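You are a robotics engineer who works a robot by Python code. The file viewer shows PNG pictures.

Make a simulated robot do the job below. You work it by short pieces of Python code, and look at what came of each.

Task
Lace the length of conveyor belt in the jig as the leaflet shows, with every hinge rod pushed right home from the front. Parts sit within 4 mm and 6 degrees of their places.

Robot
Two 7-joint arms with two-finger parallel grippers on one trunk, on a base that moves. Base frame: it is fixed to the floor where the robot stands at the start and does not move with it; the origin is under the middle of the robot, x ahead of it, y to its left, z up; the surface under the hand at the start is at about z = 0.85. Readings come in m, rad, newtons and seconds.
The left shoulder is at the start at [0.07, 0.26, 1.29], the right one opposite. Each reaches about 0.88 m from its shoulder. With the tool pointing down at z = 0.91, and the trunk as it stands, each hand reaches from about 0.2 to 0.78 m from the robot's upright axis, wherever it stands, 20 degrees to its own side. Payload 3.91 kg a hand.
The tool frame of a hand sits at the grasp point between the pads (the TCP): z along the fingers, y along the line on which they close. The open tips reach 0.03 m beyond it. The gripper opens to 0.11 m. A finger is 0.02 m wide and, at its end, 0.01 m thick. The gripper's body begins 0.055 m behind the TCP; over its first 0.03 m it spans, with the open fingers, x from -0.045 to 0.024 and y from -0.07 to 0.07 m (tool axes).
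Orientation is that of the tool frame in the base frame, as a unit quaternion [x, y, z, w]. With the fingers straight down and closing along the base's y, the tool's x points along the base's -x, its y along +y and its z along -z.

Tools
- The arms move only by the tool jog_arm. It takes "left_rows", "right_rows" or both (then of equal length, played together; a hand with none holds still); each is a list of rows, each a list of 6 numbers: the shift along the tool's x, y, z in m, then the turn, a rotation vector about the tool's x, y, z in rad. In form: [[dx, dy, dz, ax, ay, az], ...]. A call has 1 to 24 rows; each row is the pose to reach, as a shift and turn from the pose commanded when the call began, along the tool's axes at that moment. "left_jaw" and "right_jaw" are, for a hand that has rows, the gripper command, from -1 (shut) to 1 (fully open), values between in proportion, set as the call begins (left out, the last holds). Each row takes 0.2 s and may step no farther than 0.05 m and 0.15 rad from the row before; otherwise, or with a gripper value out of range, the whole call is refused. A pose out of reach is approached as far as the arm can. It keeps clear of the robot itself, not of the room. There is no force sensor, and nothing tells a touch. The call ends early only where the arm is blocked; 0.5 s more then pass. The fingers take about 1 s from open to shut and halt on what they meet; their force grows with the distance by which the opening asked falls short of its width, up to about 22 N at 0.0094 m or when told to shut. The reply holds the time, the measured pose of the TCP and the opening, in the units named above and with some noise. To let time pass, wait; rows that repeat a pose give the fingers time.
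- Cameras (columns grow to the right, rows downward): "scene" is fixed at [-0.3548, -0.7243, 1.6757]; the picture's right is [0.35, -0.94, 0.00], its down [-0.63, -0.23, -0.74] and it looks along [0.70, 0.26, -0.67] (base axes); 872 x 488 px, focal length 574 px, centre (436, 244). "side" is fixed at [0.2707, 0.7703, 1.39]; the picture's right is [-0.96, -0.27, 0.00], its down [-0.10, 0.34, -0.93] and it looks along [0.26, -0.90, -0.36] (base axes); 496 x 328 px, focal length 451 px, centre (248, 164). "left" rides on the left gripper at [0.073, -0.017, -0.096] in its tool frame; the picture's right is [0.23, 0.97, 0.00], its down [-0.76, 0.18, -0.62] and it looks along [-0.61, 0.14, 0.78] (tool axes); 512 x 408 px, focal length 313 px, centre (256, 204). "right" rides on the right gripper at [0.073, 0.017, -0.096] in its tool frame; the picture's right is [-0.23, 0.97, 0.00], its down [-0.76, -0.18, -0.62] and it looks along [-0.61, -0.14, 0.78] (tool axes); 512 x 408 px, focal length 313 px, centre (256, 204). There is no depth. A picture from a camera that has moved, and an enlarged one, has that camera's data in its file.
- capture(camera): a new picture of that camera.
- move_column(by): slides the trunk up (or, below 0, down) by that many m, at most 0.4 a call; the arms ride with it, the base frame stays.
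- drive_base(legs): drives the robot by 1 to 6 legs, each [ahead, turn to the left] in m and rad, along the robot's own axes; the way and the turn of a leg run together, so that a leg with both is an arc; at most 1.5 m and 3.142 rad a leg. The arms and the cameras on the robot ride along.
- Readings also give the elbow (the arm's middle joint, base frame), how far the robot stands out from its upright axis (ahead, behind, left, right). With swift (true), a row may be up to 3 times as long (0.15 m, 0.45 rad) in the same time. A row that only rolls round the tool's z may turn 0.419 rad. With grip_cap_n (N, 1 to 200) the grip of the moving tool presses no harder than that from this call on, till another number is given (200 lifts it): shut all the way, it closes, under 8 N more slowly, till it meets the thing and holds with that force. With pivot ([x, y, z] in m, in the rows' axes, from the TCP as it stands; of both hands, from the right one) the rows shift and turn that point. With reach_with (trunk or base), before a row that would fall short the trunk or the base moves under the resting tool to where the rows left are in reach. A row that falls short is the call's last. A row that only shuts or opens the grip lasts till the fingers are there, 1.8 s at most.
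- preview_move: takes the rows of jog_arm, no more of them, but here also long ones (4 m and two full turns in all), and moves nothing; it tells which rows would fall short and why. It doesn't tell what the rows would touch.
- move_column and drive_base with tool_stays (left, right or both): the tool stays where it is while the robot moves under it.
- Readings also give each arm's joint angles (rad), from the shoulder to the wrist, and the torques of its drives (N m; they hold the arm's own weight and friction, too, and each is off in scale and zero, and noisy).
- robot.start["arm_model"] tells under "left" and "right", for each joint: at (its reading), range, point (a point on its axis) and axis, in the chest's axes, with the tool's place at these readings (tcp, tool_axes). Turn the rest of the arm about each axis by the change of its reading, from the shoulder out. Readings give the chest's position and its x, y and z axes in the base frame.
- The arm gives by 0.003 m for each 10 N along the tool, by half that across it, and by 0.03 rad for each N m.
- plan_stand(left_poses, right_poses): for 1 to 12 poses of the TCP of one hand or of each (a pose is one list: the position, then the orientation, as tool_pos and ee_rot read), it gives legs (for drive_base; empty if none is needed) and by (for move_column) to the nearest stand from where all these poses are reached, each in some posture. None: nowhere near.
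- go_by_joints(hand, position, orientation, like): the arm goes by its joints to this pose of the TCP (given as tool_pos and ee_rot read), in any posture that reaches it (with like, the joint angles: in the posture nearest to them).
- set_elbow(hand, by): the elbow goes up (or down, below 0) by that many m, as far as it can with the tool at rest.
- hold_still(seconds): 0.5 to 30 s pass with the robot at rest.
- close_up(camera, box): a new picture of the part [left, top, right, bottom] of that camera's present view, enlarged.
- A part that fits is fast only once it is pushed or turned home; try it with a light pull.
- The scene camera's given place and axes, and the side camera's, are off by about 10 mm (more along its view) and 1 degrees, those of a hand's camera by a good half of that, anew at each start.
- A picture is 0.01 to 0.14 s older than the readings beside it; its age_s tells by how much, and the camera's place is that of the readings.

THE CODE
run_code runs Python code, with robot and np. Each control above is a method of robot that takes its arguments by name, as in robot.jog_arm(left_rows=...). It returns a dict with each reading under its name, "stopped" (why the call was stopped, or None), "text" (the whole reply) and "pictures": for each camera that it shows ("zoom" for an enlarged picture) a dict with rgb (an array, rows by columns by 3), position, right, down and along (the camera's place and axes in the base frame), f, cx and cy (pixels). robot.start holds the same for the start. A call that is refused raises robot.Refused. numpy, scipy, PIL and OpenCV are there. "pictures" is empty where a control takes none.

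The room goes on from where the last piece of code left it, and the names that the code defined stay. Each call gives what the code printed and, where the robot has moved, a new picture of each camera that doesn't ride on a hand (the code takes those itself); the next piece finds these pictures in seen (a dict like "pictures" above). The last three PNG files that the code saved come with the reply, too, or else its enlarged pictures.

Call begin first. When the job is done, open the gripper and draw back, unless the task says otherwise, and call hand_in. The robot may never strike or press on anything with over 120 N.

Request:
begin()

```text
The code runs in /workdir/runs/start0.
clock: 0.0
left_tool_pos: [0.5632, 0.3872, 1.1434]
left_ee_rot: [0.0, 1.0, 0.0, 0.0]
left_grip_width: 0.1102
left_joint angles: [2.053, 0.714, -2.042, 1.491, -1.459, 0.368, 2.283]
left_joint torques: [20.79, -5.11, 6.91, -2.57, 0.03, 0.04, 0.18]
left_elbow: [0.3449, 0.4858, 1.4198]
right_tool_pos: [0.4098, -0.4829, 1.1605]
right_ee_rot: [0.001, 1.0, 0.001, 0.0]
right_grip_width: 0.1101
right_joint angles: [-0.37, 2.253, 0.227, 2.033, -1.068, 0.457, 2.361]
right_joint torques: [13.09, 17.86, 8.33, -2.93, 0.09, 0.04, 0.03]
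right_elbow: [0.1869, -0.5473, 1.5055]
trunk travel left (down, up): [-0.8, 0.14]
robot x, y, heading: [0.0003, 0.0003, 0.0]
stands out: [0.618, 0.284, 0.568, 0.633]
chest position: [-0.0002, 0.0002, 1.2898]
chest axes: [[1.0, 0.0, -0.0002], [0.0, 1.0, 0.0], [0.0002, 0.0, 1.0]]
at 0 s; pictures: scene, side
```

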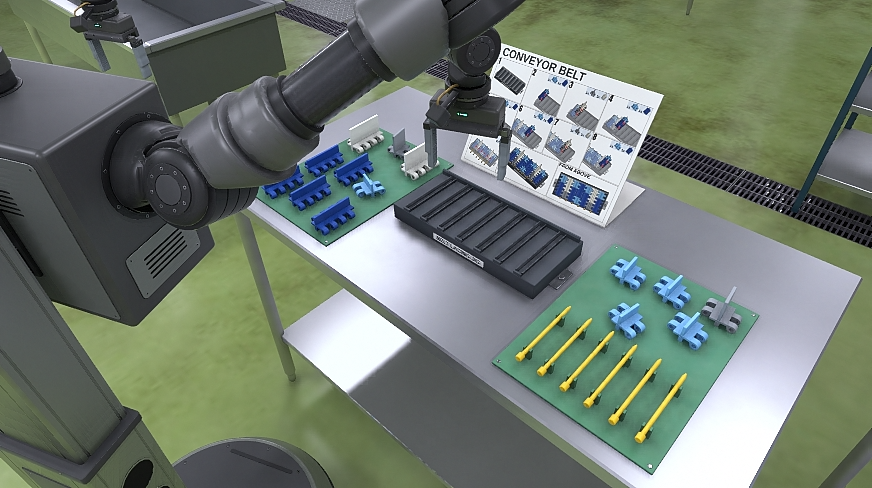

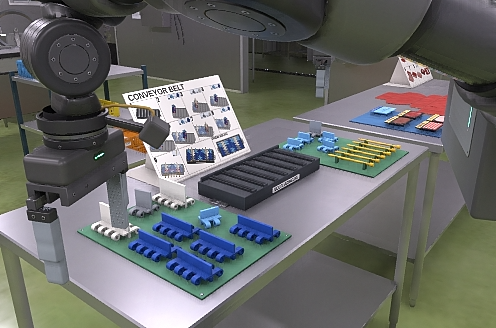

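```python
import os
from PIL import Image
print(robot.start.keys())
print(robot.start['arm_model'])
r=robot.close_up(camera='scene', box=[450,30,680,240])
r=robot.close_up(camera='scene', box=[240,100,460,260])
r=robot.close_up(camera='scene', box=[380,160,600,310])
print(r['text'])
```

```text
dict_keys(['stopped', 'text', 'clock', 'left_tool_pos', 'left_ee_rot', 'left_grip_width', 'left_joint angles', 'left_joint torques', 'left_elbow', 'right_tool_pos', 'right_ee_rot', 'right_grip_width', 'right_joint angles', 'right_joint torques', 'right_elbow', 'trunk travel left (down, up)', 'robot x, y, heading', 'stands out', 'chest position', 'chest axes', 'pictures', 'arm_model'])
{'left': {'at': [2.05268, 0.71314, -2.04186, 1.48981, -1.45997, 0.36826, 2.28219], 'range': [[-1.15192, 2.96706], [-0.40143, 2.56563], [-2.56563, 2.56563], [0.03491, 2.51327], [-1.46608, 1.46608], [-2.00713, 2.00713], [-3.00197, 3.00197]], 'point': [[0.0698, 0.1878, 0.0001], [0.0698, 0.2602, 0.0001], [0.1459, 0.3345, 0.0399], [0.3459, 0.4869, 0.1287], [0.5455, 0.3652, 0.1159], [0.5638, 0.3863, 0.0436], [0.5638, 0.3863, -0.0114]], 'axis': [[0.0, -1.0, 0.0], [-0.4637, 0.0, 0.886], [-0.6701, -0.6543, -0.3506], [0.1501, 0.3432, -0.9272], [-0.609, -0.7067, -0.3601], [-0.7574, 0.6529, -0.0003], [-0.0002, 0.0001, 1.0]], 'slides': [False, False, False, False, False, False, False], 'tcp': [0.5638, 0.3863, -0.1464], 'tool_axes': [[-1.0, 0.0001, -0.0002], [0.0001, 1.0, -0.0001], [0.0002, -0.0001, -1.0]]}, 'right': {'at': [-0.37088, 2.25409, 0.22759, 2.03278, -1.06797, 0.4578, 2.36213], 'range': [[-1.15192, 2.96706], [-0.40143, 2.56563], [-2.56563, 2.56563], [0.03491, 2.51327], [-1.46608, 1.46608], [-2.00713, 2.00713], [-3.00197, 3.00197]], 'point': [[0.0698, -0.1877, 0.0001], [0.0698, -0.2601, 0.0001], [0.0958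, -0.3481, 0.0669], [0.1865, -0.5491, 0.2169], [0.3844, -0.4588, 0.1303], [0.4088, -0.4829, 0.0608], [0.4088, -0.483, 0.0058]], 'axis': [[0.0, -1.0, 0.0], [-0.9321, 0.0, 0.3622], [0.2287, -0.7755, 0.5885], [0.0633, 0.6151, 0.7859], [0.6378, -0.6306, 0.4422], [0.7031, 0.7111, 0.0], [0.0002, -0.0002, -1.0]], 'slides': [False, False, False, False, False, False, False], 'tcp': [0.4088, -0.483, -0.1292], 'tool_axes': [[-1.0, 0.0002, -0.0002], [0.0002, 1.0, -0.0002], [0.0002, -0.0002, -1.0]]}}
3.25 times; it has an f, cx and cy of its own
at 0 s; pictures: 002_zoom.png, 003_zoom.png, 004_zoom.png
```

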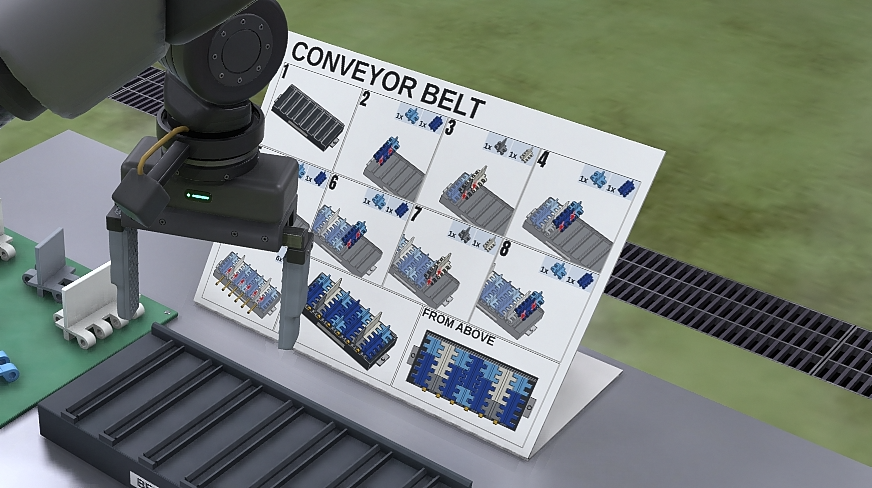

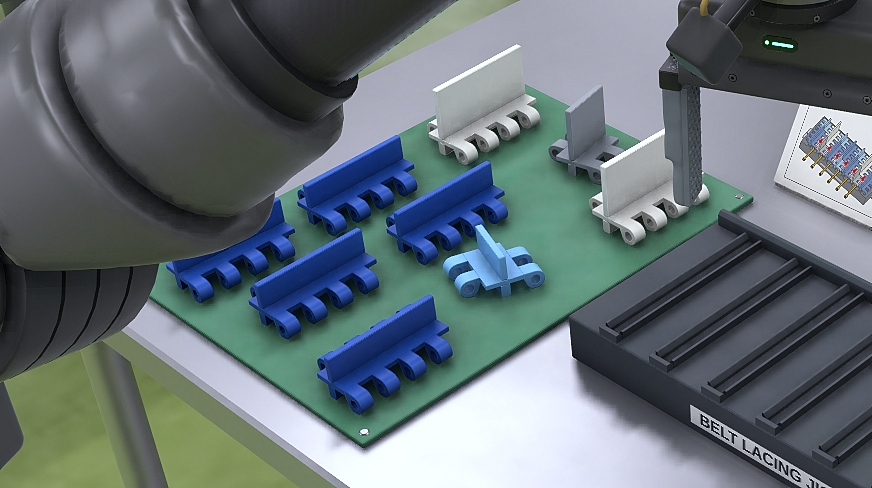

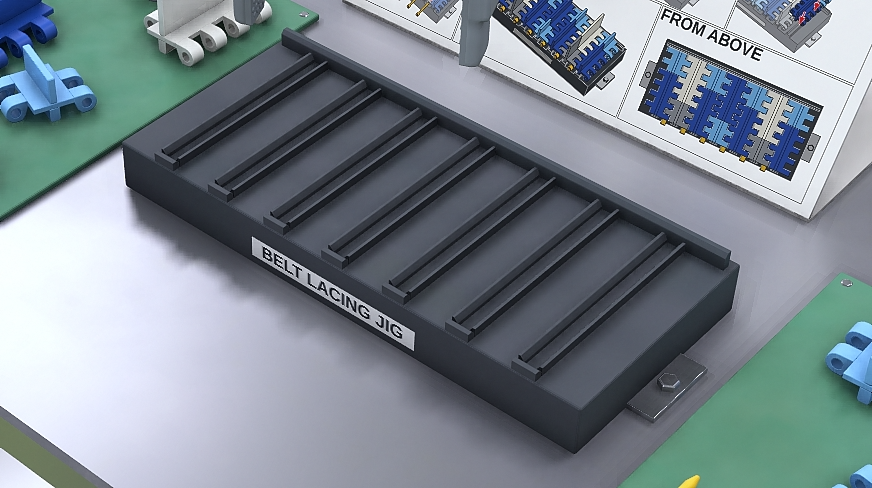

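```python
import cv2, json, time
from scipy.spatial.transform import Rotation as Rot
np.set_printoptions(precision=4, suppress=True, linewidth=160)
def ray(p,u,v):
    d=np.array(p['along'])+np.array(p['right'])*(u-p['cx'])/p['f']+np.array(p['down'])*(v-p['cy'])/p['f']
    return np.array(p['position']), d/np.linalg.norm(d)
def onz(p,u,v,z):
    o,d=ray(p,u,v); return o+d*(z-o[2])/d[2]
def proj(p,X):
    X=np.atleast_2d(X)-np.array(p['position'])
    w=X@np.array(p['along'])
    return np.stack([p['cx']+p['f']*(X@np.array(p['right']))/w, p['cy']+p['f']*(X@np.array(p['down']))/w],1)
def save(p,name,s=1):
    im=p['rgb'] if isinstance(p,dict) else p
    im=Image.fromarray(np.asarray(im).astype(np.uint8))
    if s!=1: im=im.resize((int(im.width*s),int(im.height*s)),Image.LANCZOS)
    im.save(name)
S=robot.start['pictures']['scene']
print({k:v for k,v in S.items() if k!='rgb'})
for n,(u,v) in dict(jigFL=(395,218),jigFR=(533,298),jigBR=(580,253),leafBL=(462,160),leafBR=(605,228),matR1=(492,363),matR2=(652,475),matR3=(760,316),matR4=(613,244),matL1=(327,246),matL2=(454,165),tabFL=(245,207),tabBL=(408,86),tabBR=(861,277)).items():
    print(n,onz(S,u,v,0.85))
a=robot.capture(camera='left'); b=robot.capture(camera='right')
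print(a['text'])
print({k:v for k,v in a['pictures']['left'].items() if k!='rgb'})
save(a['pictures']['left'],'l.png',1.5); save(b['pictures']['right'],'r.png',1.5)
```

```text
{'position': array([-0.3548, -0.7243,  1.6757]), 'right': array([ 0.3456, -0.9384,  0.    ]), 'down': array([-0.6292, -0.2318, -0.7418]), 'along': array([ 0.6961,  0.2564, -0.6706]), 'f': 574.2, 'cx': 436.0, 'cy': 244.0, 'age_s': 0.05}
jigFL [ 0.5524 -0.2915  0.85  ]
jigFR [ 0.4207 -0.6395  0.85  ]
jigBR [ 0.5807 -0.7032  0.85  ]
leafBL [ 0.826  -0.3603  0.85  ]
leafBR [ 0.6811 -0.7412  0.85  ]
matR1 [ 0.2456 -0.6073  0.85  ]
matR2 [ 0.1334 -0.8861  0.85  ]
matR3 [ 0.5234 -1.051   0.85  ]
matR4 [ 0.6335 -0.7648  0.85  ]
matL1 [ 0.4159 -0.1923  0.85  ]
matL2 [ 0.7976 -0.3483  0.85  ]
tabFL [0.4694 0.0493 0.85  ]
tabBL [ 1.154  -0.0766  0.85  ]
tabBR [ 0.7053 -1.247   0.85  ]
taken
{'position': array([0.4913, 0.3704, 1.2384]), 'right': array([-0.2275,  0.9738,  0.001 ]), 'down': array([0.7618, 0.1774, 0.6231]), 'along': array([ 0.6067,  0.1425, -0.7821]), 'f': 312.8, 'cx': 256.0, 'cy': 204.0, 'age_s': 0.031}
at 0 s; pictures: l.png, r.png
```

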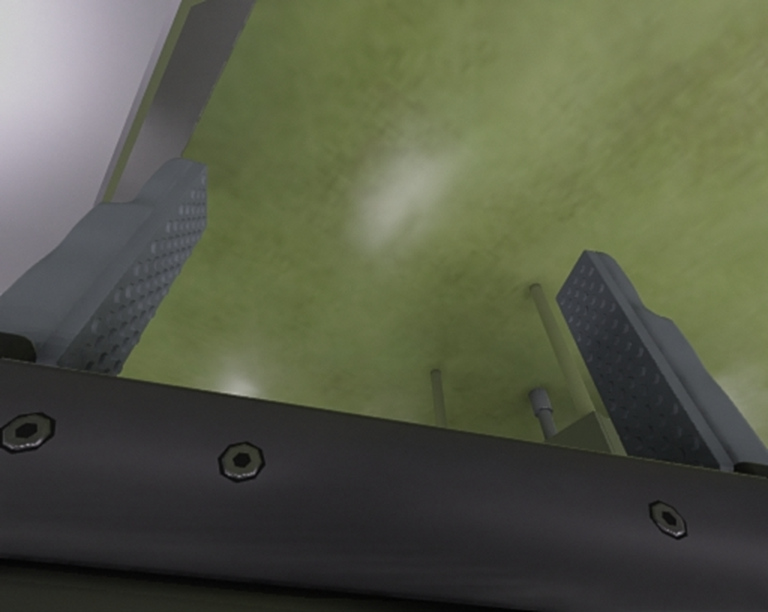

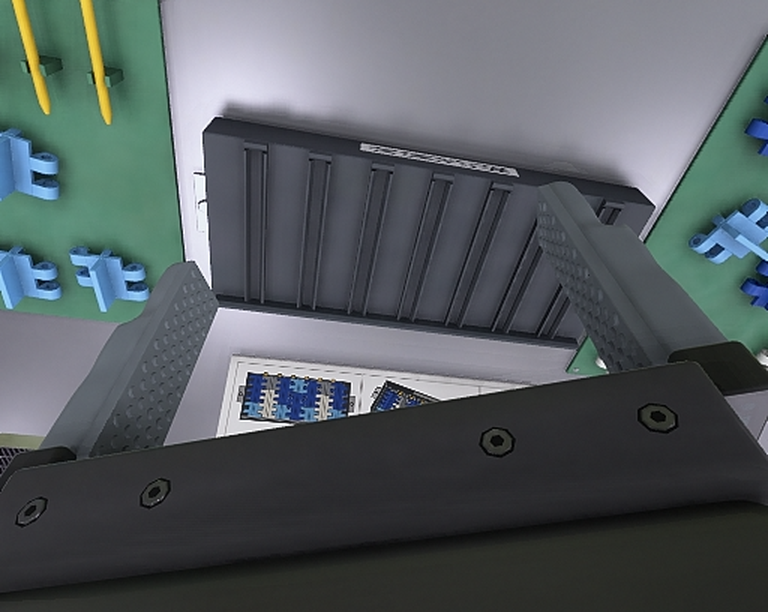

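```python
ST={'r':robot.start}
def upd(r):
    if 'left_tool_pos' in r: ST['r']=r
    return r
def pose(h):
    r=ST['r']; return np.array(r[h+'_tool_pos']), Rot.from_quat(r[h+'_ee_rot'])
def rows_to(p0,R0,p1,R1,step=0.04,astep=0.12):
    d=R0.inv().apply(p1-p0); rv=(R0.inv()*R1).as_rotvec()
    n=int(max(1,np.ceil(np.linalg.norm(d)/step),np.ceil(np.linalg.norm(rv)/astep)))
    return [list(np.r_[d*k/n,rv*k/n]) for k in range(1,n+1)]
p,R=pose('right')
r=upd(robot.jog_arm(right_rows=rows_to(p,R,p+np.array([-0.13,-0.2,0.0]),R)))
print(r['text'])
for i in range(5):
    r=robot.hold_still(seconds=0.5); print(r['right_tool_pos'],r['right_ee_rot'],r['left_tool_pos'])
print(r.keys())
r=robot.close_up(camera='scene', box=[450,30,680,240]); print(r['text'])
```

```text
clock: 1.9
left_tool_pos: [0.5636, 0.3876, 1.143]
left_ee_rot: [0.0, 1.0, 0.0, 0.0]
left_grip_width: 0.1102
left_joint angles: [2.053, 0.712, -2.042, 1.489, -1.459, 0.368, 2.281]
left_joint torques: [21.48, -5.15, 7.06, -2.32, 0.06, 0.01, 0.14]
left_elbow: [0.3449, 0.4858, 1.4198]
right_tool_pos: [0.2789, -0.683, 1.1603]
right_ee_rot: [0.001, 1.0, 0.001, 0.0]
right_grip_width: 0.1101
right_joint angles: [0.201, 2.131, -0.531, 1.728, -1.19, 0.497, 1.616]
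right_joint torques: [4.56, 27.64, 9.52, -3.06, 0.0, -0.04, 0.09]
right_elbow: [0.0578, -0.5899, 1.4798]
right joints allow a turn about the tool's z of: [1.396, -4.887]
trunk travel left (down, up): [-0.8, 0.14]
robot x, y, heading: [0.0003, 0.0003, 0.0]
stands out: [0.619, 0.284, 0.569, 0.754]
chest position: [0.0007, 0.0007, 1.2895]
chest axes: [[1.0, 0.0, -0.0004], [0.0, 1.0, -0.0004], [0.0004, 0.0004, 1.0]]
[0.2787, -0.6833, 1.1601] [0.001, 1.0, 0.001, 0.0] [0.5634, 0.3871, 1.1433]
[0.2787, -0.6834, 1.16] [0.001, 1.0, 0.001, 0.0] [0.5633, 0.387, 1.1434]
[0.2787, -0.6834, 1.1599] [0.001, 1.0, 0.001, 0.0] [0.5633, 0.387, 1.1434]
[0.2788, -0.6833, 1.16] [0.001, 1.0, 0.001, 0.0] [0.5633, 0.3871, 1.1434]
[0.2787, -0.6833, 1.16] [0.001, 1.0, 0.001, 0.0] [0.5633, 0.3871, 1.1433]
dict_keys(['stopped', 'text', 'clock', 'left_tool_pos', 'left_ee_rot', 'left_grip_width', 'left_joint angles', 'left_joint torques', 'left_elbow', 'right_tool_pos', 'right_ee_rot', 'right_grip_width', 'right_joint angles', 'right_joint torques', 'right_elbow', 'trunk travel left (down, up)', 'robot x, y, heading', 'stands out', 'chest position', 'chest axes', 'pictures'])
2.32 times; it has an f, cx and cy of its own
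at 4 s; pictures: scene, side, 013_zoom.png
```

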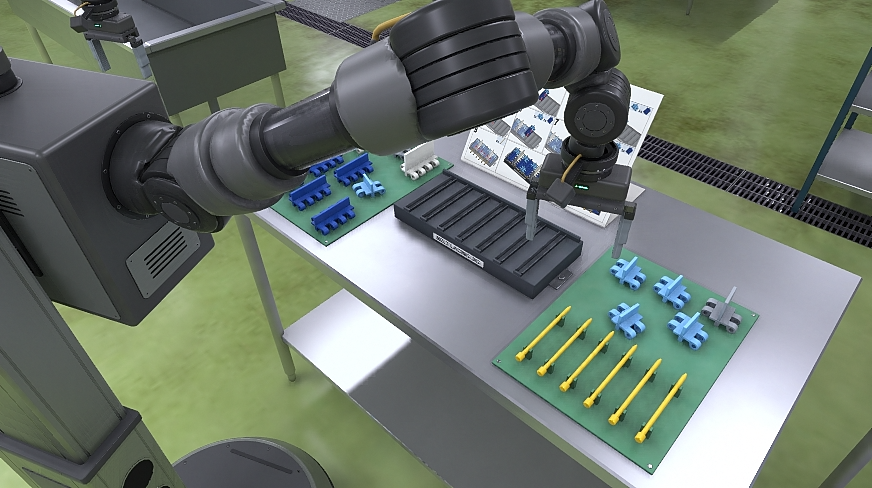

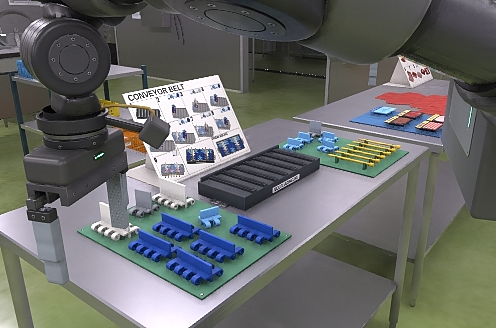

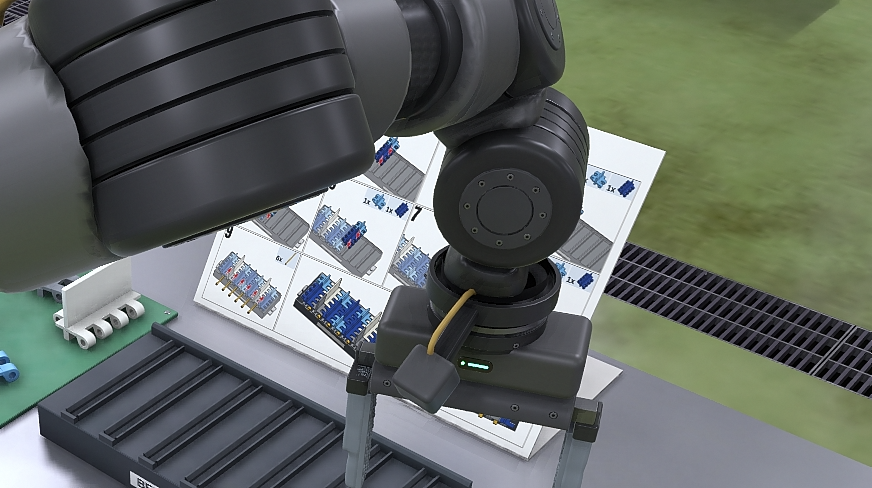

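```python
upd(r) if 'left_tool_pos' in r else None
def jog(h,p1,R1=None,jaw=None,step=0.04,astep=0.12,**kw):
    p0,R0=pose(h)
    if R1 is None: R1=R0
    rows=rows_to(p0,R0,np.array(p1,float),R1,step,astep)
    assert len(rows)<=24,len(rows)
    a={h+'_rows':rows}
    if jaw is not None: a[h+'_jaw']=jaw
    a.update(kw)
    r=upd(robot.jog_arm(**a))
    if r['stopped']: print('STOPPED',r['stopped'])
    return r
upd(robot.hold_still(seconds=0.5))
r=jog('right',[0.42,-0.12,1.2])
print(r['text'])
r=robot.close_up(camera='scene', box=[450,30,680,240]); print(r['text'])
```

```text
clock: 8.3
left_tool_pos: [0.5645, 0.3857, 1.1432]
left_ee_rot: [0.0, 1.0, 0.0, 0.0]
left_grip_width: 0.1102
left_joint angles: [2.053, 0.712, -2.042, 1.489, -1.461, 0.368, 2.281]
left_joint torques: [20.82, -5.68, 6.83, -2.25, -0.02, 0.0, 0.2]
left_elbow: [0.3427, 0.487, 1.4169]
right_tool_pos: [0.3715, -0.3156, 1.1866]
right_ee_rot: [0.001, 1.0, 0.001, 0.0]
right_grip_width: 0.1101
right_joint angles: [-0.377, 2.56, 0.45, 2.389, -0.768, 0.469, 3.018]
right_joint torques: [12.56, 9.52, 5.78, -3.65, 0.02, 0.06, -0.05]
right_elbow: [0.2143, -0.4566, 1.5796]
right hand out of reach, approached as far as the arm can: row 10 (row 10: joint 2, 7 at its end (1 is at the shoulder); short by 0.008 m and 0.0 rad)
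right joints allow a turn about the tool's z of: [0.0, -5.934]
trunk travel left (down, up): [-0.8, 0.14]
robot x, y, heading: [0.0003, 0.0003, 0.0]
stands out: [0.618, 0.284, 0.568, 0.536]
chest position: [0.0007, -0.0007, 1.2896]
chest axes: [[1.0, 0.0, -0.0003], [0.0, 1.0, 0.0006], [0.0003, -0.0006, 1.0]]
2.32 times; it has an f, cx and cy of its own
at 8 s; pictures: scene, side, 017_zoom.png
```

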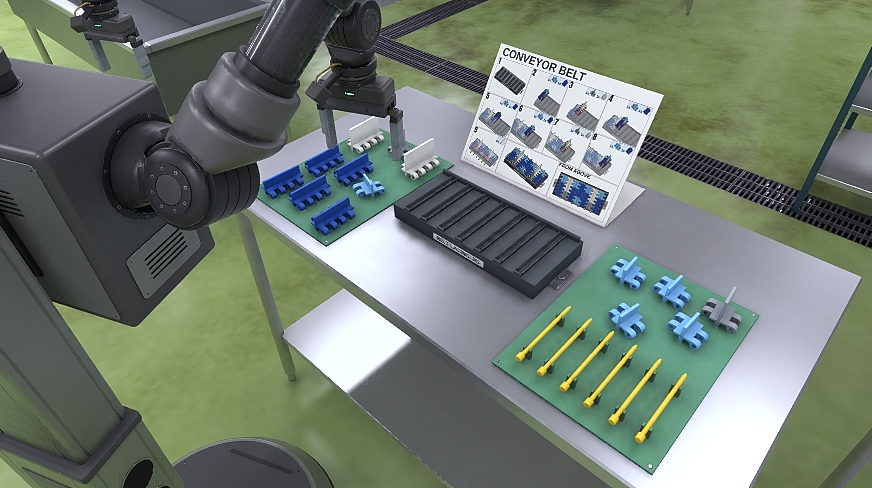

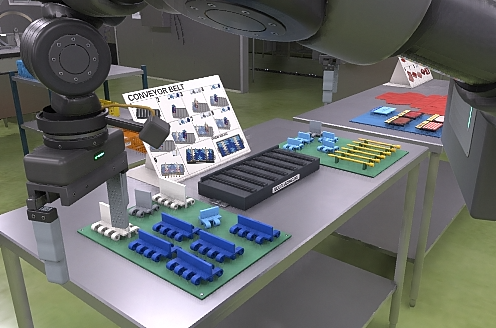

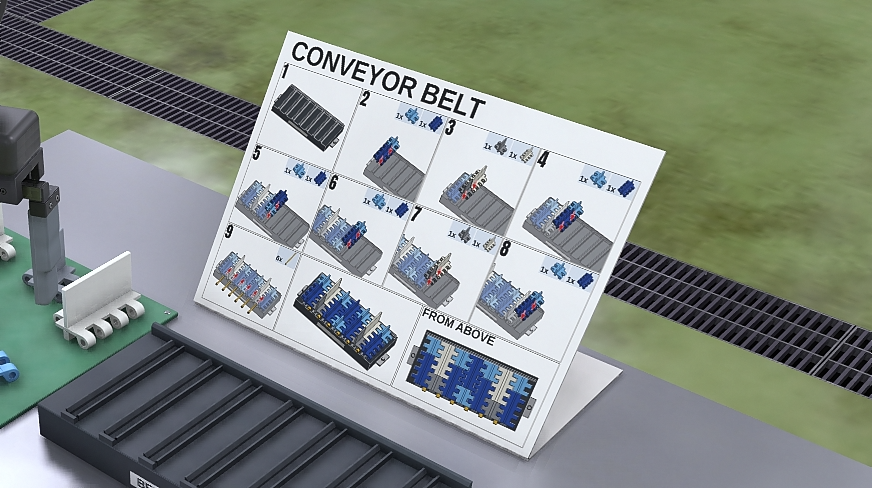

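```python
def zoom(cam,box,name=None,s=1):
    r=robot.close_up(camera=cam,box=[int(x) for x in box]); p=r['pictures']['zoom']
    if name: save(p,name,s)
    return p
z1=zoom('scene',[480,145,625,226],'z1.png',1.6)
z2=zoom('scene',[460,95,605,176],'z2.png',1.6)
z3=zoom('scene',[515,65,660,146],'z3.png',1.6)
SC0=seen['scene']; SD0=seen['side']
```

```text
at 8 s; pictures: z1.png, z2.png, z3.png
```

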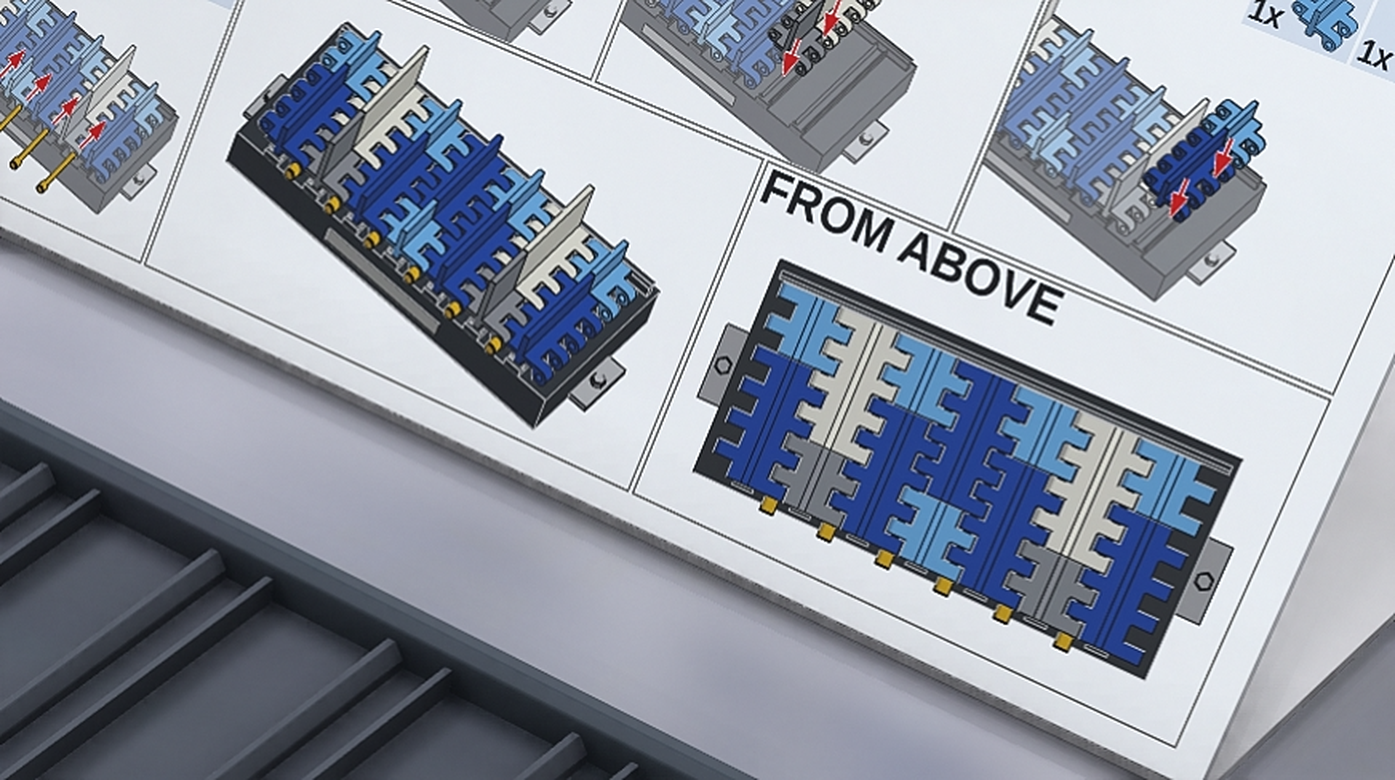

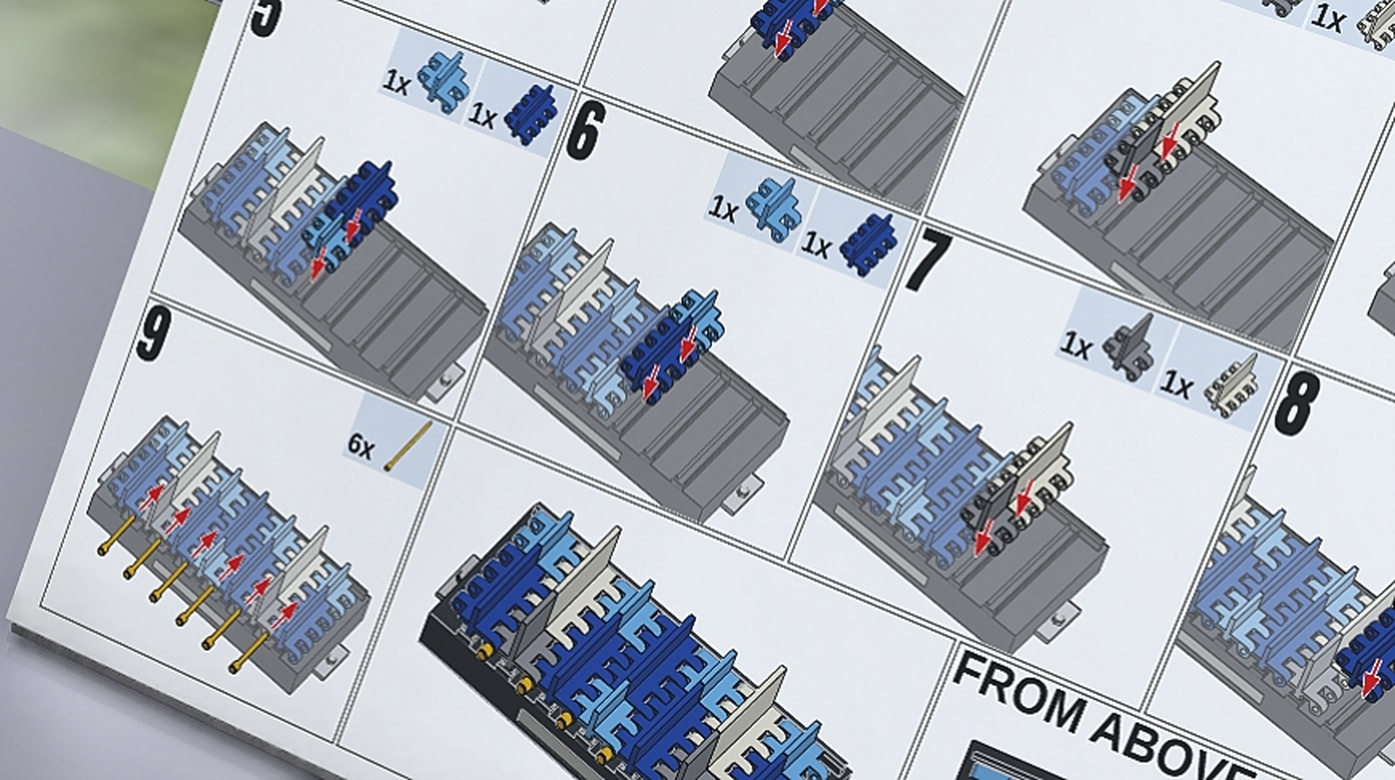

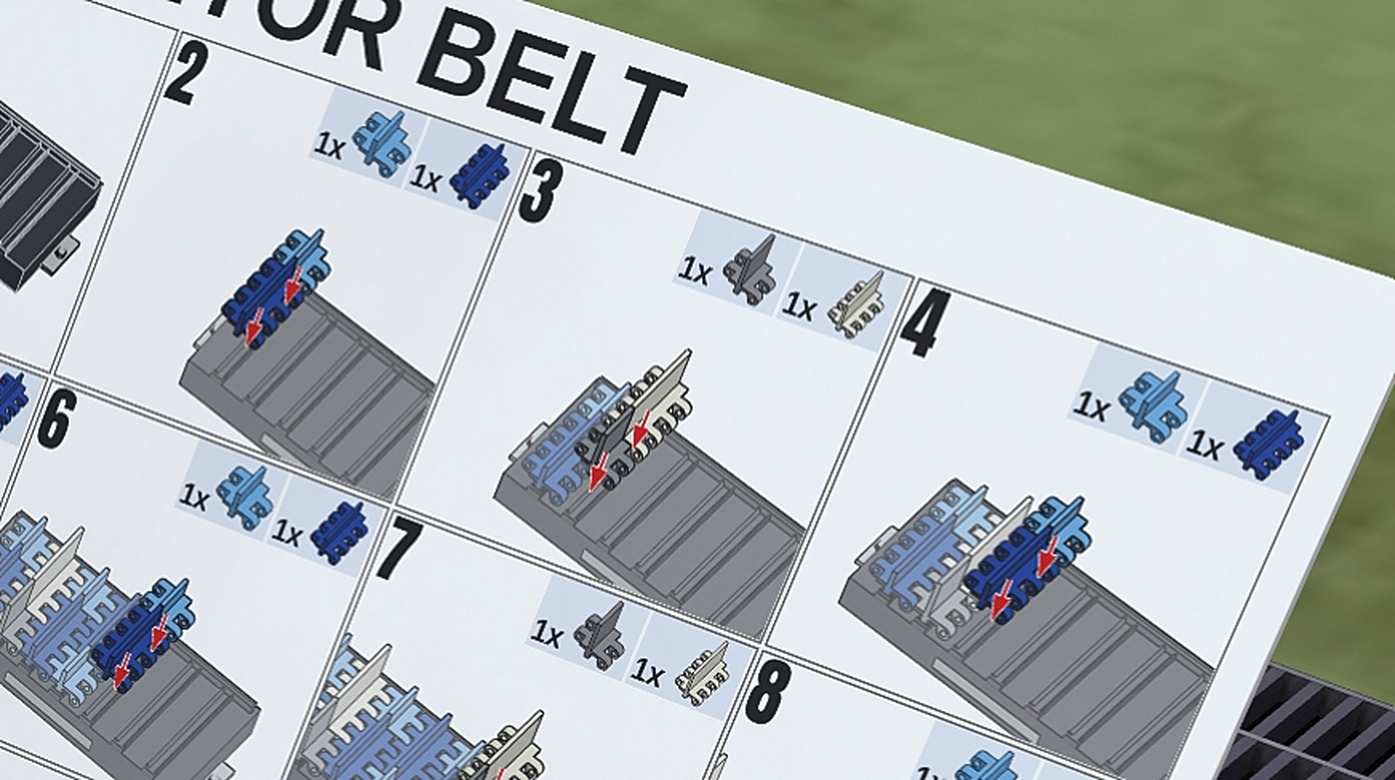

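```python
z4=zoom('scene',[600,250,745,352],'z4.png',1.6)
z5=zoom('scene',[505,295,700,450],'z5.png',1.6)
z6=zoom('scene',[260,140,405,240],'z6.png',1.6)
```

```text
at 8 s; pictures: z4.png, z5.png, z6.png
```

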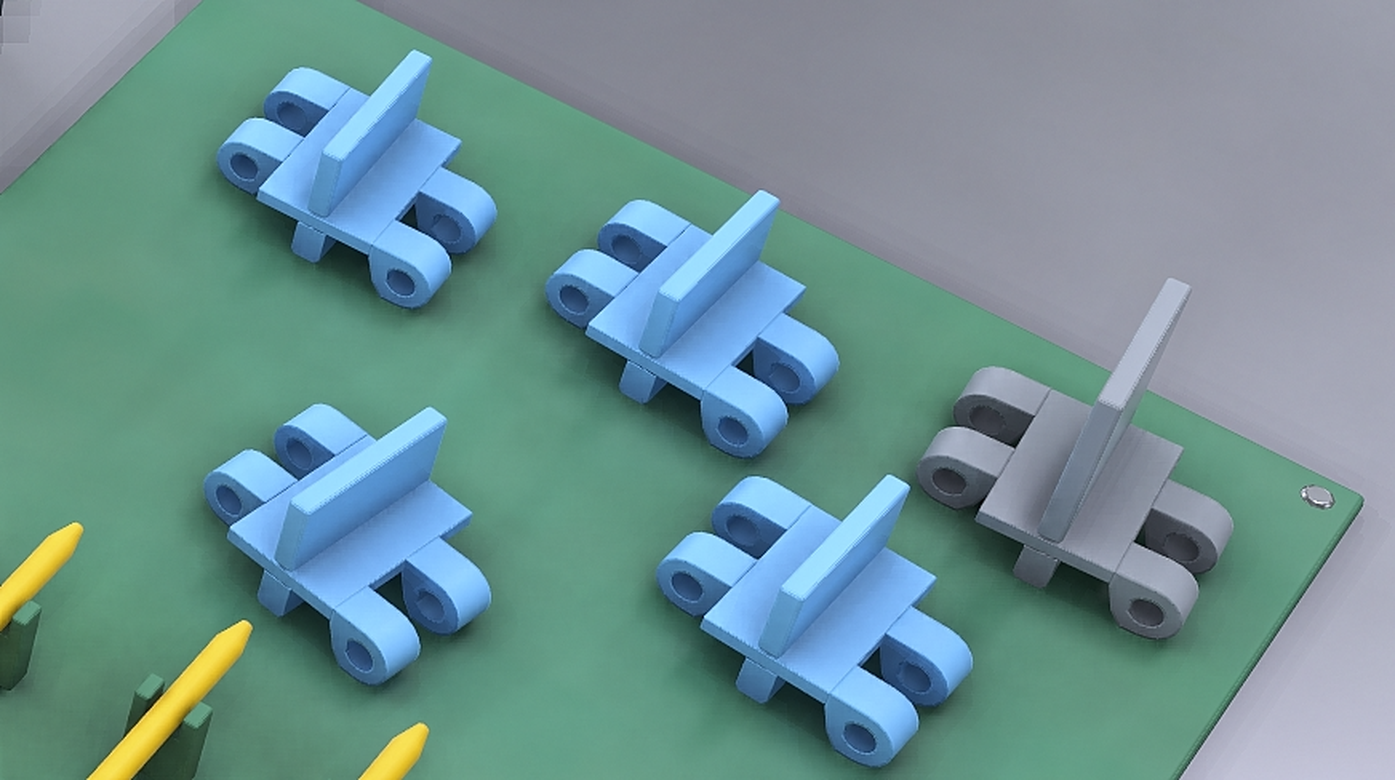

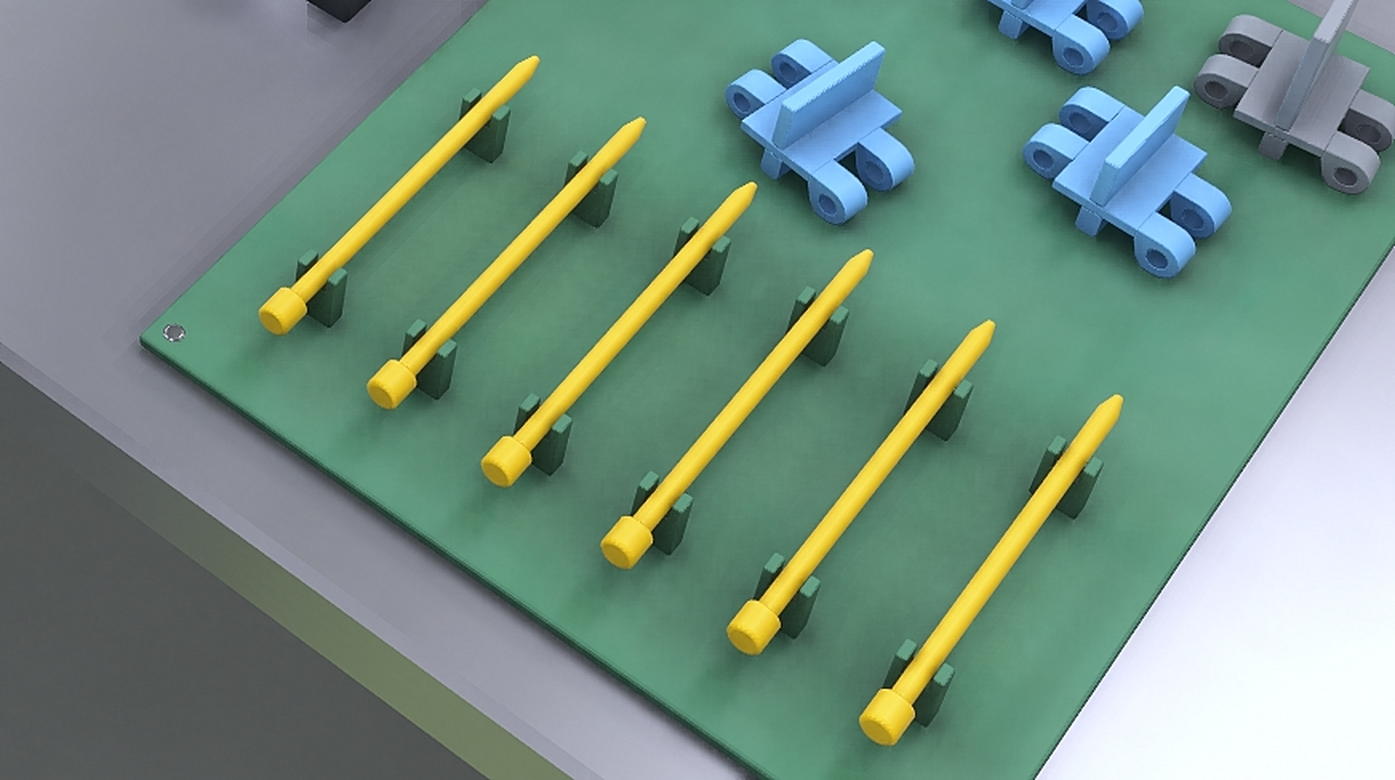

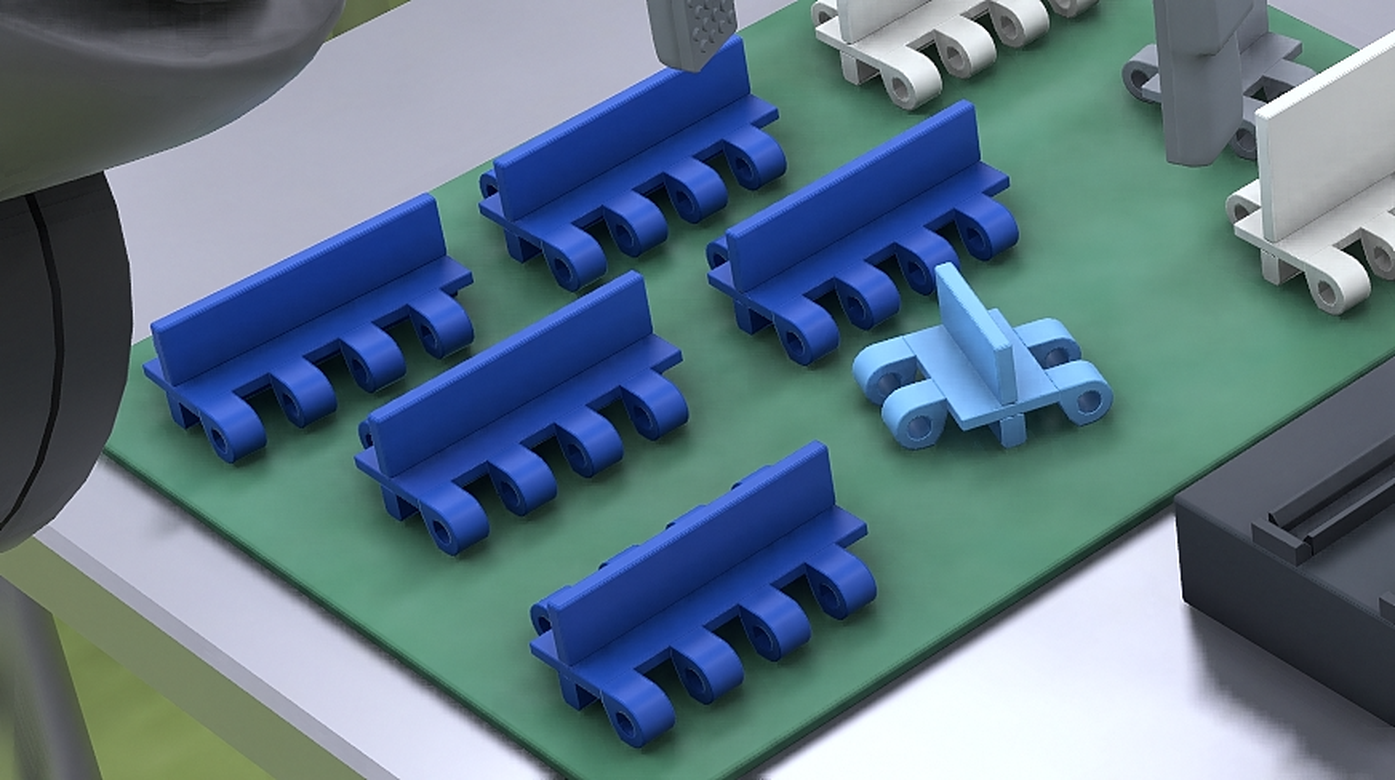

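```python
z7=zoom('scene',[385,165,530,246],'z7.png',1.6)
z8=zoom('scene',[450,215,595,300],'z8.png',1.6)
z9=zoom('side',[75,170,295,310],'z9.png',2.6)
z10=zoom('side',[190,135,330,220])
z11=zoom('side',[275,115,415,185])
z12=zoom('scene',[320,100,465,200])
```

```text
at 8 s; pictures: z7.png, z8.png, z9.png
```

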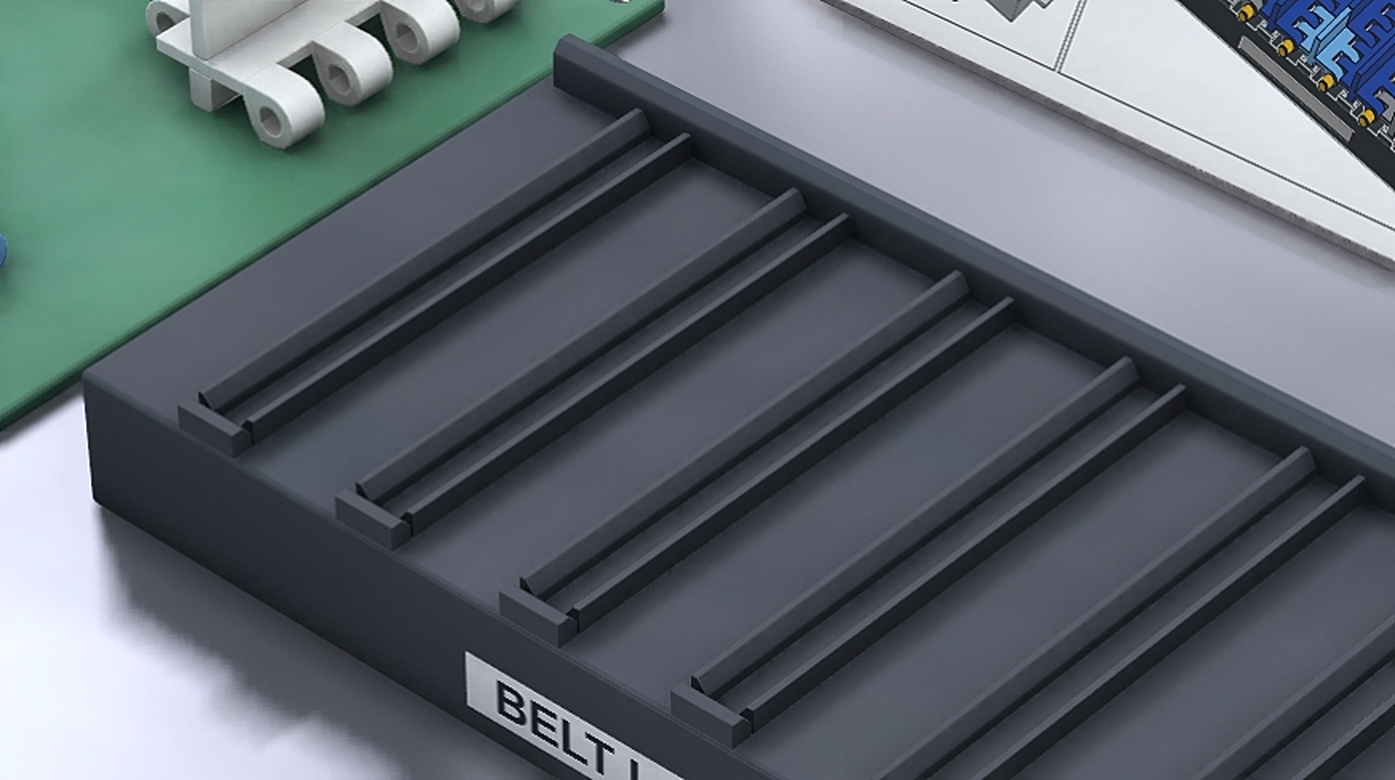

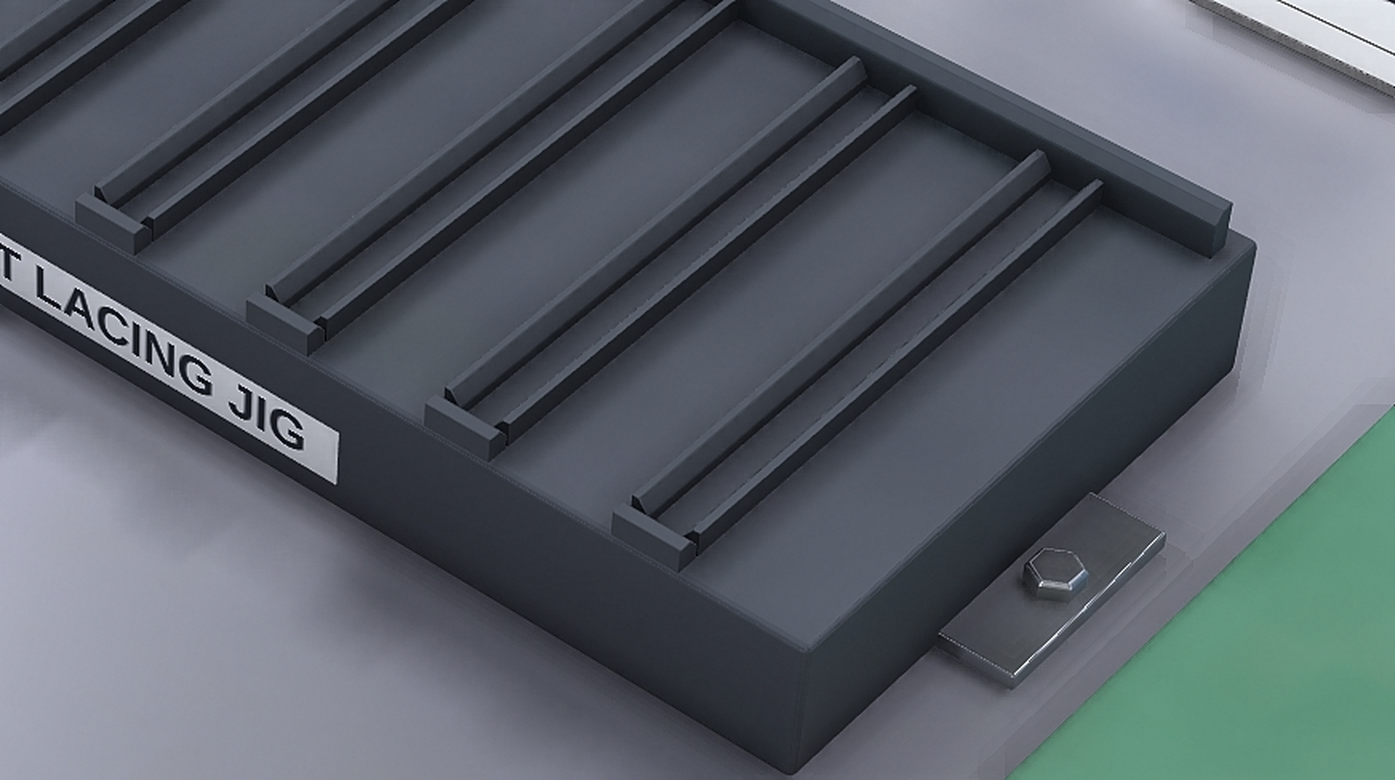

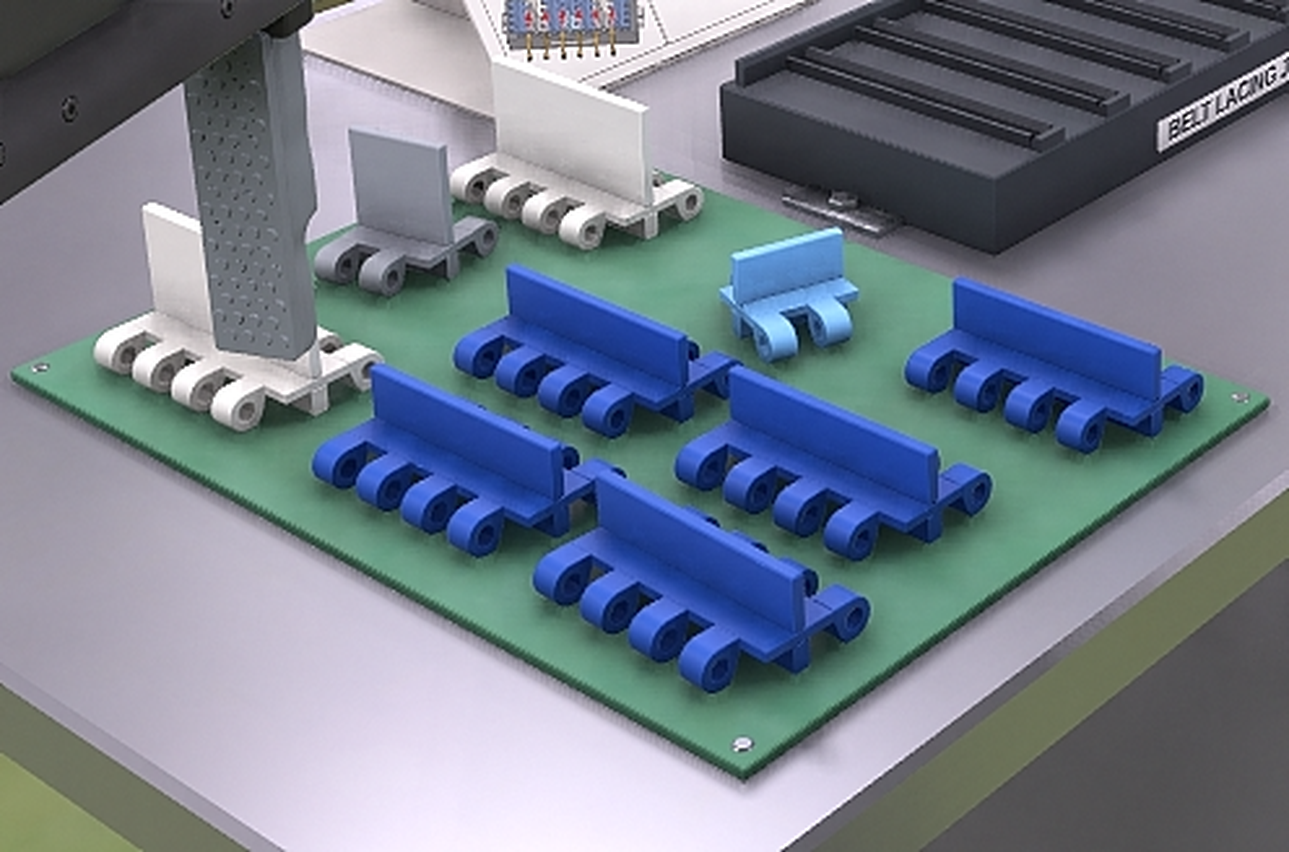

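```python
r=jog('left',[0.45,0.40,1.16])
th=np.radians(-20.7)
tx,ty=0.07*np.cos(th)+0.26*np.sin(th), 0.07*np.sin(th)-0.26*np.cos(th)
a=np.arctan2(ty,tx); d=np.hypot(tx,ty); print(tx,ty,a,d)
r=upd(robot.drive_base(legs=[[0,a],[d,0],[0,th-a]]))
print(r['text'])
```

```text
-0.02642237722451614 -0.2679586870803135 -1.6690847502768034 0.2692582403567252
clock: 18.8
left_tool_pos: [0.5291, -0.0309, 1.1603]
left_ee_rot: [0.16, 0.987, 0.0, 0.0]
left_grip_width: 0.1102
left_joint angles: [2.374, 0.916, -2.278, 2.021, -1.346, 0.398, 2.552]
left_joint torques: [14.99, -9.72, 6.45, -2.57, -0.03, 0.03, 0.14]
left_elbow: [0.3942, 0.1627, 1.4545]
right_tool_pos: [0.2306, -0.6863, 1.1858]
right_ee_rot: [0.156, 0.988, 0.0, 0.001]
right_grip_width: 0.1101
right_joint angles: [-0.377, 2.559, 0.449, 2.389, -0.768, 0.466, 3.007]
right_joint torques: [12.59, 8.61, 6.05, -3.4, 0.04, 0.06, 0.0]
right_elbow: [0.0365, -0.7719, 1.5803]
trunk travel left (down, up): [-0.8, 0.14]
robot x, y, heading: [-0.0216, -0.2691, -0.321]
stands out: [0.502, 0.284, 0.627, 0.537]
chest position: [-0.0232, -0.271, 1.29]
chest axes: [[0.9491, -0.315, -0.0002], [0.315, 0.9491, 0.0006], [0.0, -0.0006, 1.0]]
at 19 s; pictures: scene, side
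```

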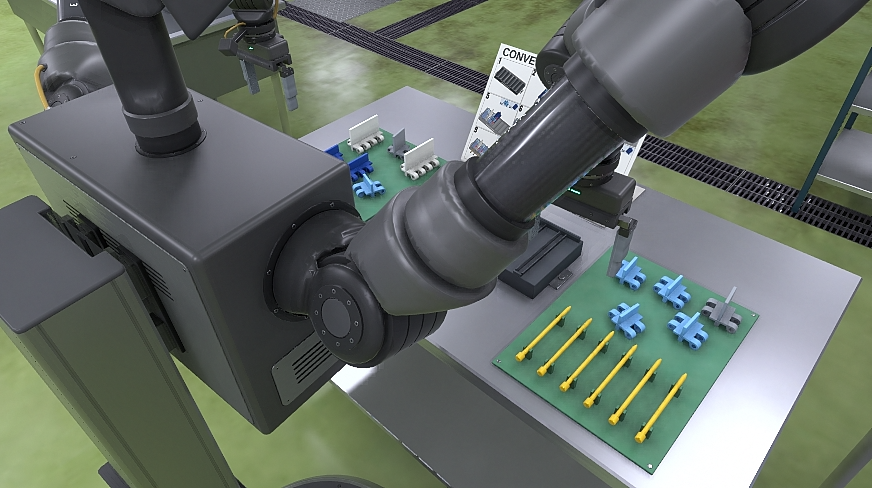

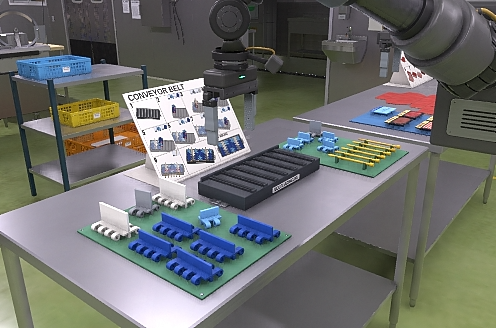

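```python
from scipy.optimize import least_squares
AM=robot.start['arm_model']
def fk_chest(h,q):
    m=AM[h]; R=np.eye(3); t=np.zeros(3); pts=[]
    for i in range(7):
        ax=np.array(m['axis'][i]); pt=np.array(m['point'][i])
        pts.append(R@pt+t)
        Ri=Rot.from_rotvec(ax/np.linalg.norm(ax)*(q[i]-m['at'][i])).as_matrix()
        t=t+R@(pt-Ri@pt); R=R@Ri
    return R@np.array(m['tcp'])+t, R@np.array(m['tool_axes']).T, np.array(pts)
def chest():
    r=ST['r']; return np.array(r['chest position']), np.array(r['chest axes']).T
def fk(h,q,ch=None):
    c,C=ch or chest(); p,R,pts=fk_chest(h,q); return c+C@p, C@R, c+pts@C.T
for h in ('left','right'):
    p,R,pts=fk(h,ST['r'][h+'_joint angles']); print(p,pose(h)[0],(Rot.from_matrix(R).inv()*pose(h)[1]).as_rotvec())
def ik(h,p,R,q0,ch=None,margin=0.05,wq=0.002):
    rg=np.array(AM[h]['range']); lo=rg[:,0]+margin; hi=rg[:,1]-margin
    q0=np.clip(q0,lo+1e-3,hi-1e-3)
    def f(q):
        pp,RR,_=fk(h,q,ch); return np.r_[pp-p,0.3*(Rot.from_matrix(RR).inv()*R).as_rotvec(),wq*(q-q0)]
    s=least_squares(f,q0,bounds=(lo,hi)); return s.x,np.linalg.norm(s.fun[:6])
TH=np.radians(-20.7)
RT=Rot.from_euler('z',TH)
O=np.array([ST['r']['robot x, y, heading'][0],ST['r']['robot x, y, heading'][1],0])
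def W(x,y=None,z=None):
    v=np.array(x,float) if y is None else np.array([x,y,z],float)
    return O+RT.apply(v)
def T(p): return RT.inv().apply(np.array(p)-O)
RD=Rot.from_quat([0,1,0,0])
def ori(yaw=0,pitch=0,roll=0):
    # yaw about up; pitch>0: fingers lean to point forward(+X of yawed frame)
    return RT*Rot.from_euler('z',yaw,degrees=True)*Rot.from_euler('y',-pitch,degrees=True)*Rot.from_euler('x',roll,degrees=True)*RD
for n,(u,v) in dict(jigFL=(395,218),jigFR=(533,298),jigBR=(580,253),leafBL=(462,160),leafBR=(605,228),matR1=(492,363),matR2=(652,475),matR3=(760,316),matR4=(613,244),matL1=(327,246),matL2=(454,165),tabFL=(245,207),grey=(722,320),lb1=(628,276),white=(365,142),bl=(284,187),rodH1=(520,364),rodT1=(570,314),rodH6=(640,446)).items():
    print(n,T(onz(S,u,v,0.85)))
```

```text
[ 0.5288 -0.0308  1.1582] [ 0.5291 -0.0309  1.1603] [ 0.0007 -0.0009  0.0012]
[ 0.231  -0.6862  1.1862] [ 0.2306 -0.6863  1.1858] [ 0.0007 -0.0003  0.0026]
jigFL [0.5449 0.182  0.85  ]
jigFR [ 0.5446 -0.1901  0.85  ]
jigBR [ 0.7168 -0.1932  0.85  ]
leafBL [0.8251 0.2143 0.85  ]
leafBR [ 0.8242 -0.1933  0.85  ]
matR1 [ 0.3695 -0.2219  0.85  ]
matR2 [ 0.3631 -0.5223  0.85  ]
matR3 [ 0.7863 -0.5388  0.85  ]
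matR4 [ 0.788  -0.2321  0.85  ]
matL1 [0.3821 0.2265 0.85  ]
matL2 [0.7943 0.2155 0.85  ]
tabFL [0.3468 0.4714 0.85  ]
grey [ 0.7296 -0.4884  0.85  ]
lb1 [ 0.7206 -0.3015  0.85  ]
white [0.722  0.4638 0.85  ]
bl [0.4543 0.4655 0.85  ]
rodH1 [ 0.3997 -0.26    0.85  ]
rodT1 [ 0.5562 -0.2658  0.85  ]
rodH6 [ 0.3943 -0.4878  0.85  ]
at 19 s; pictures: none, as the robot has not moved
```

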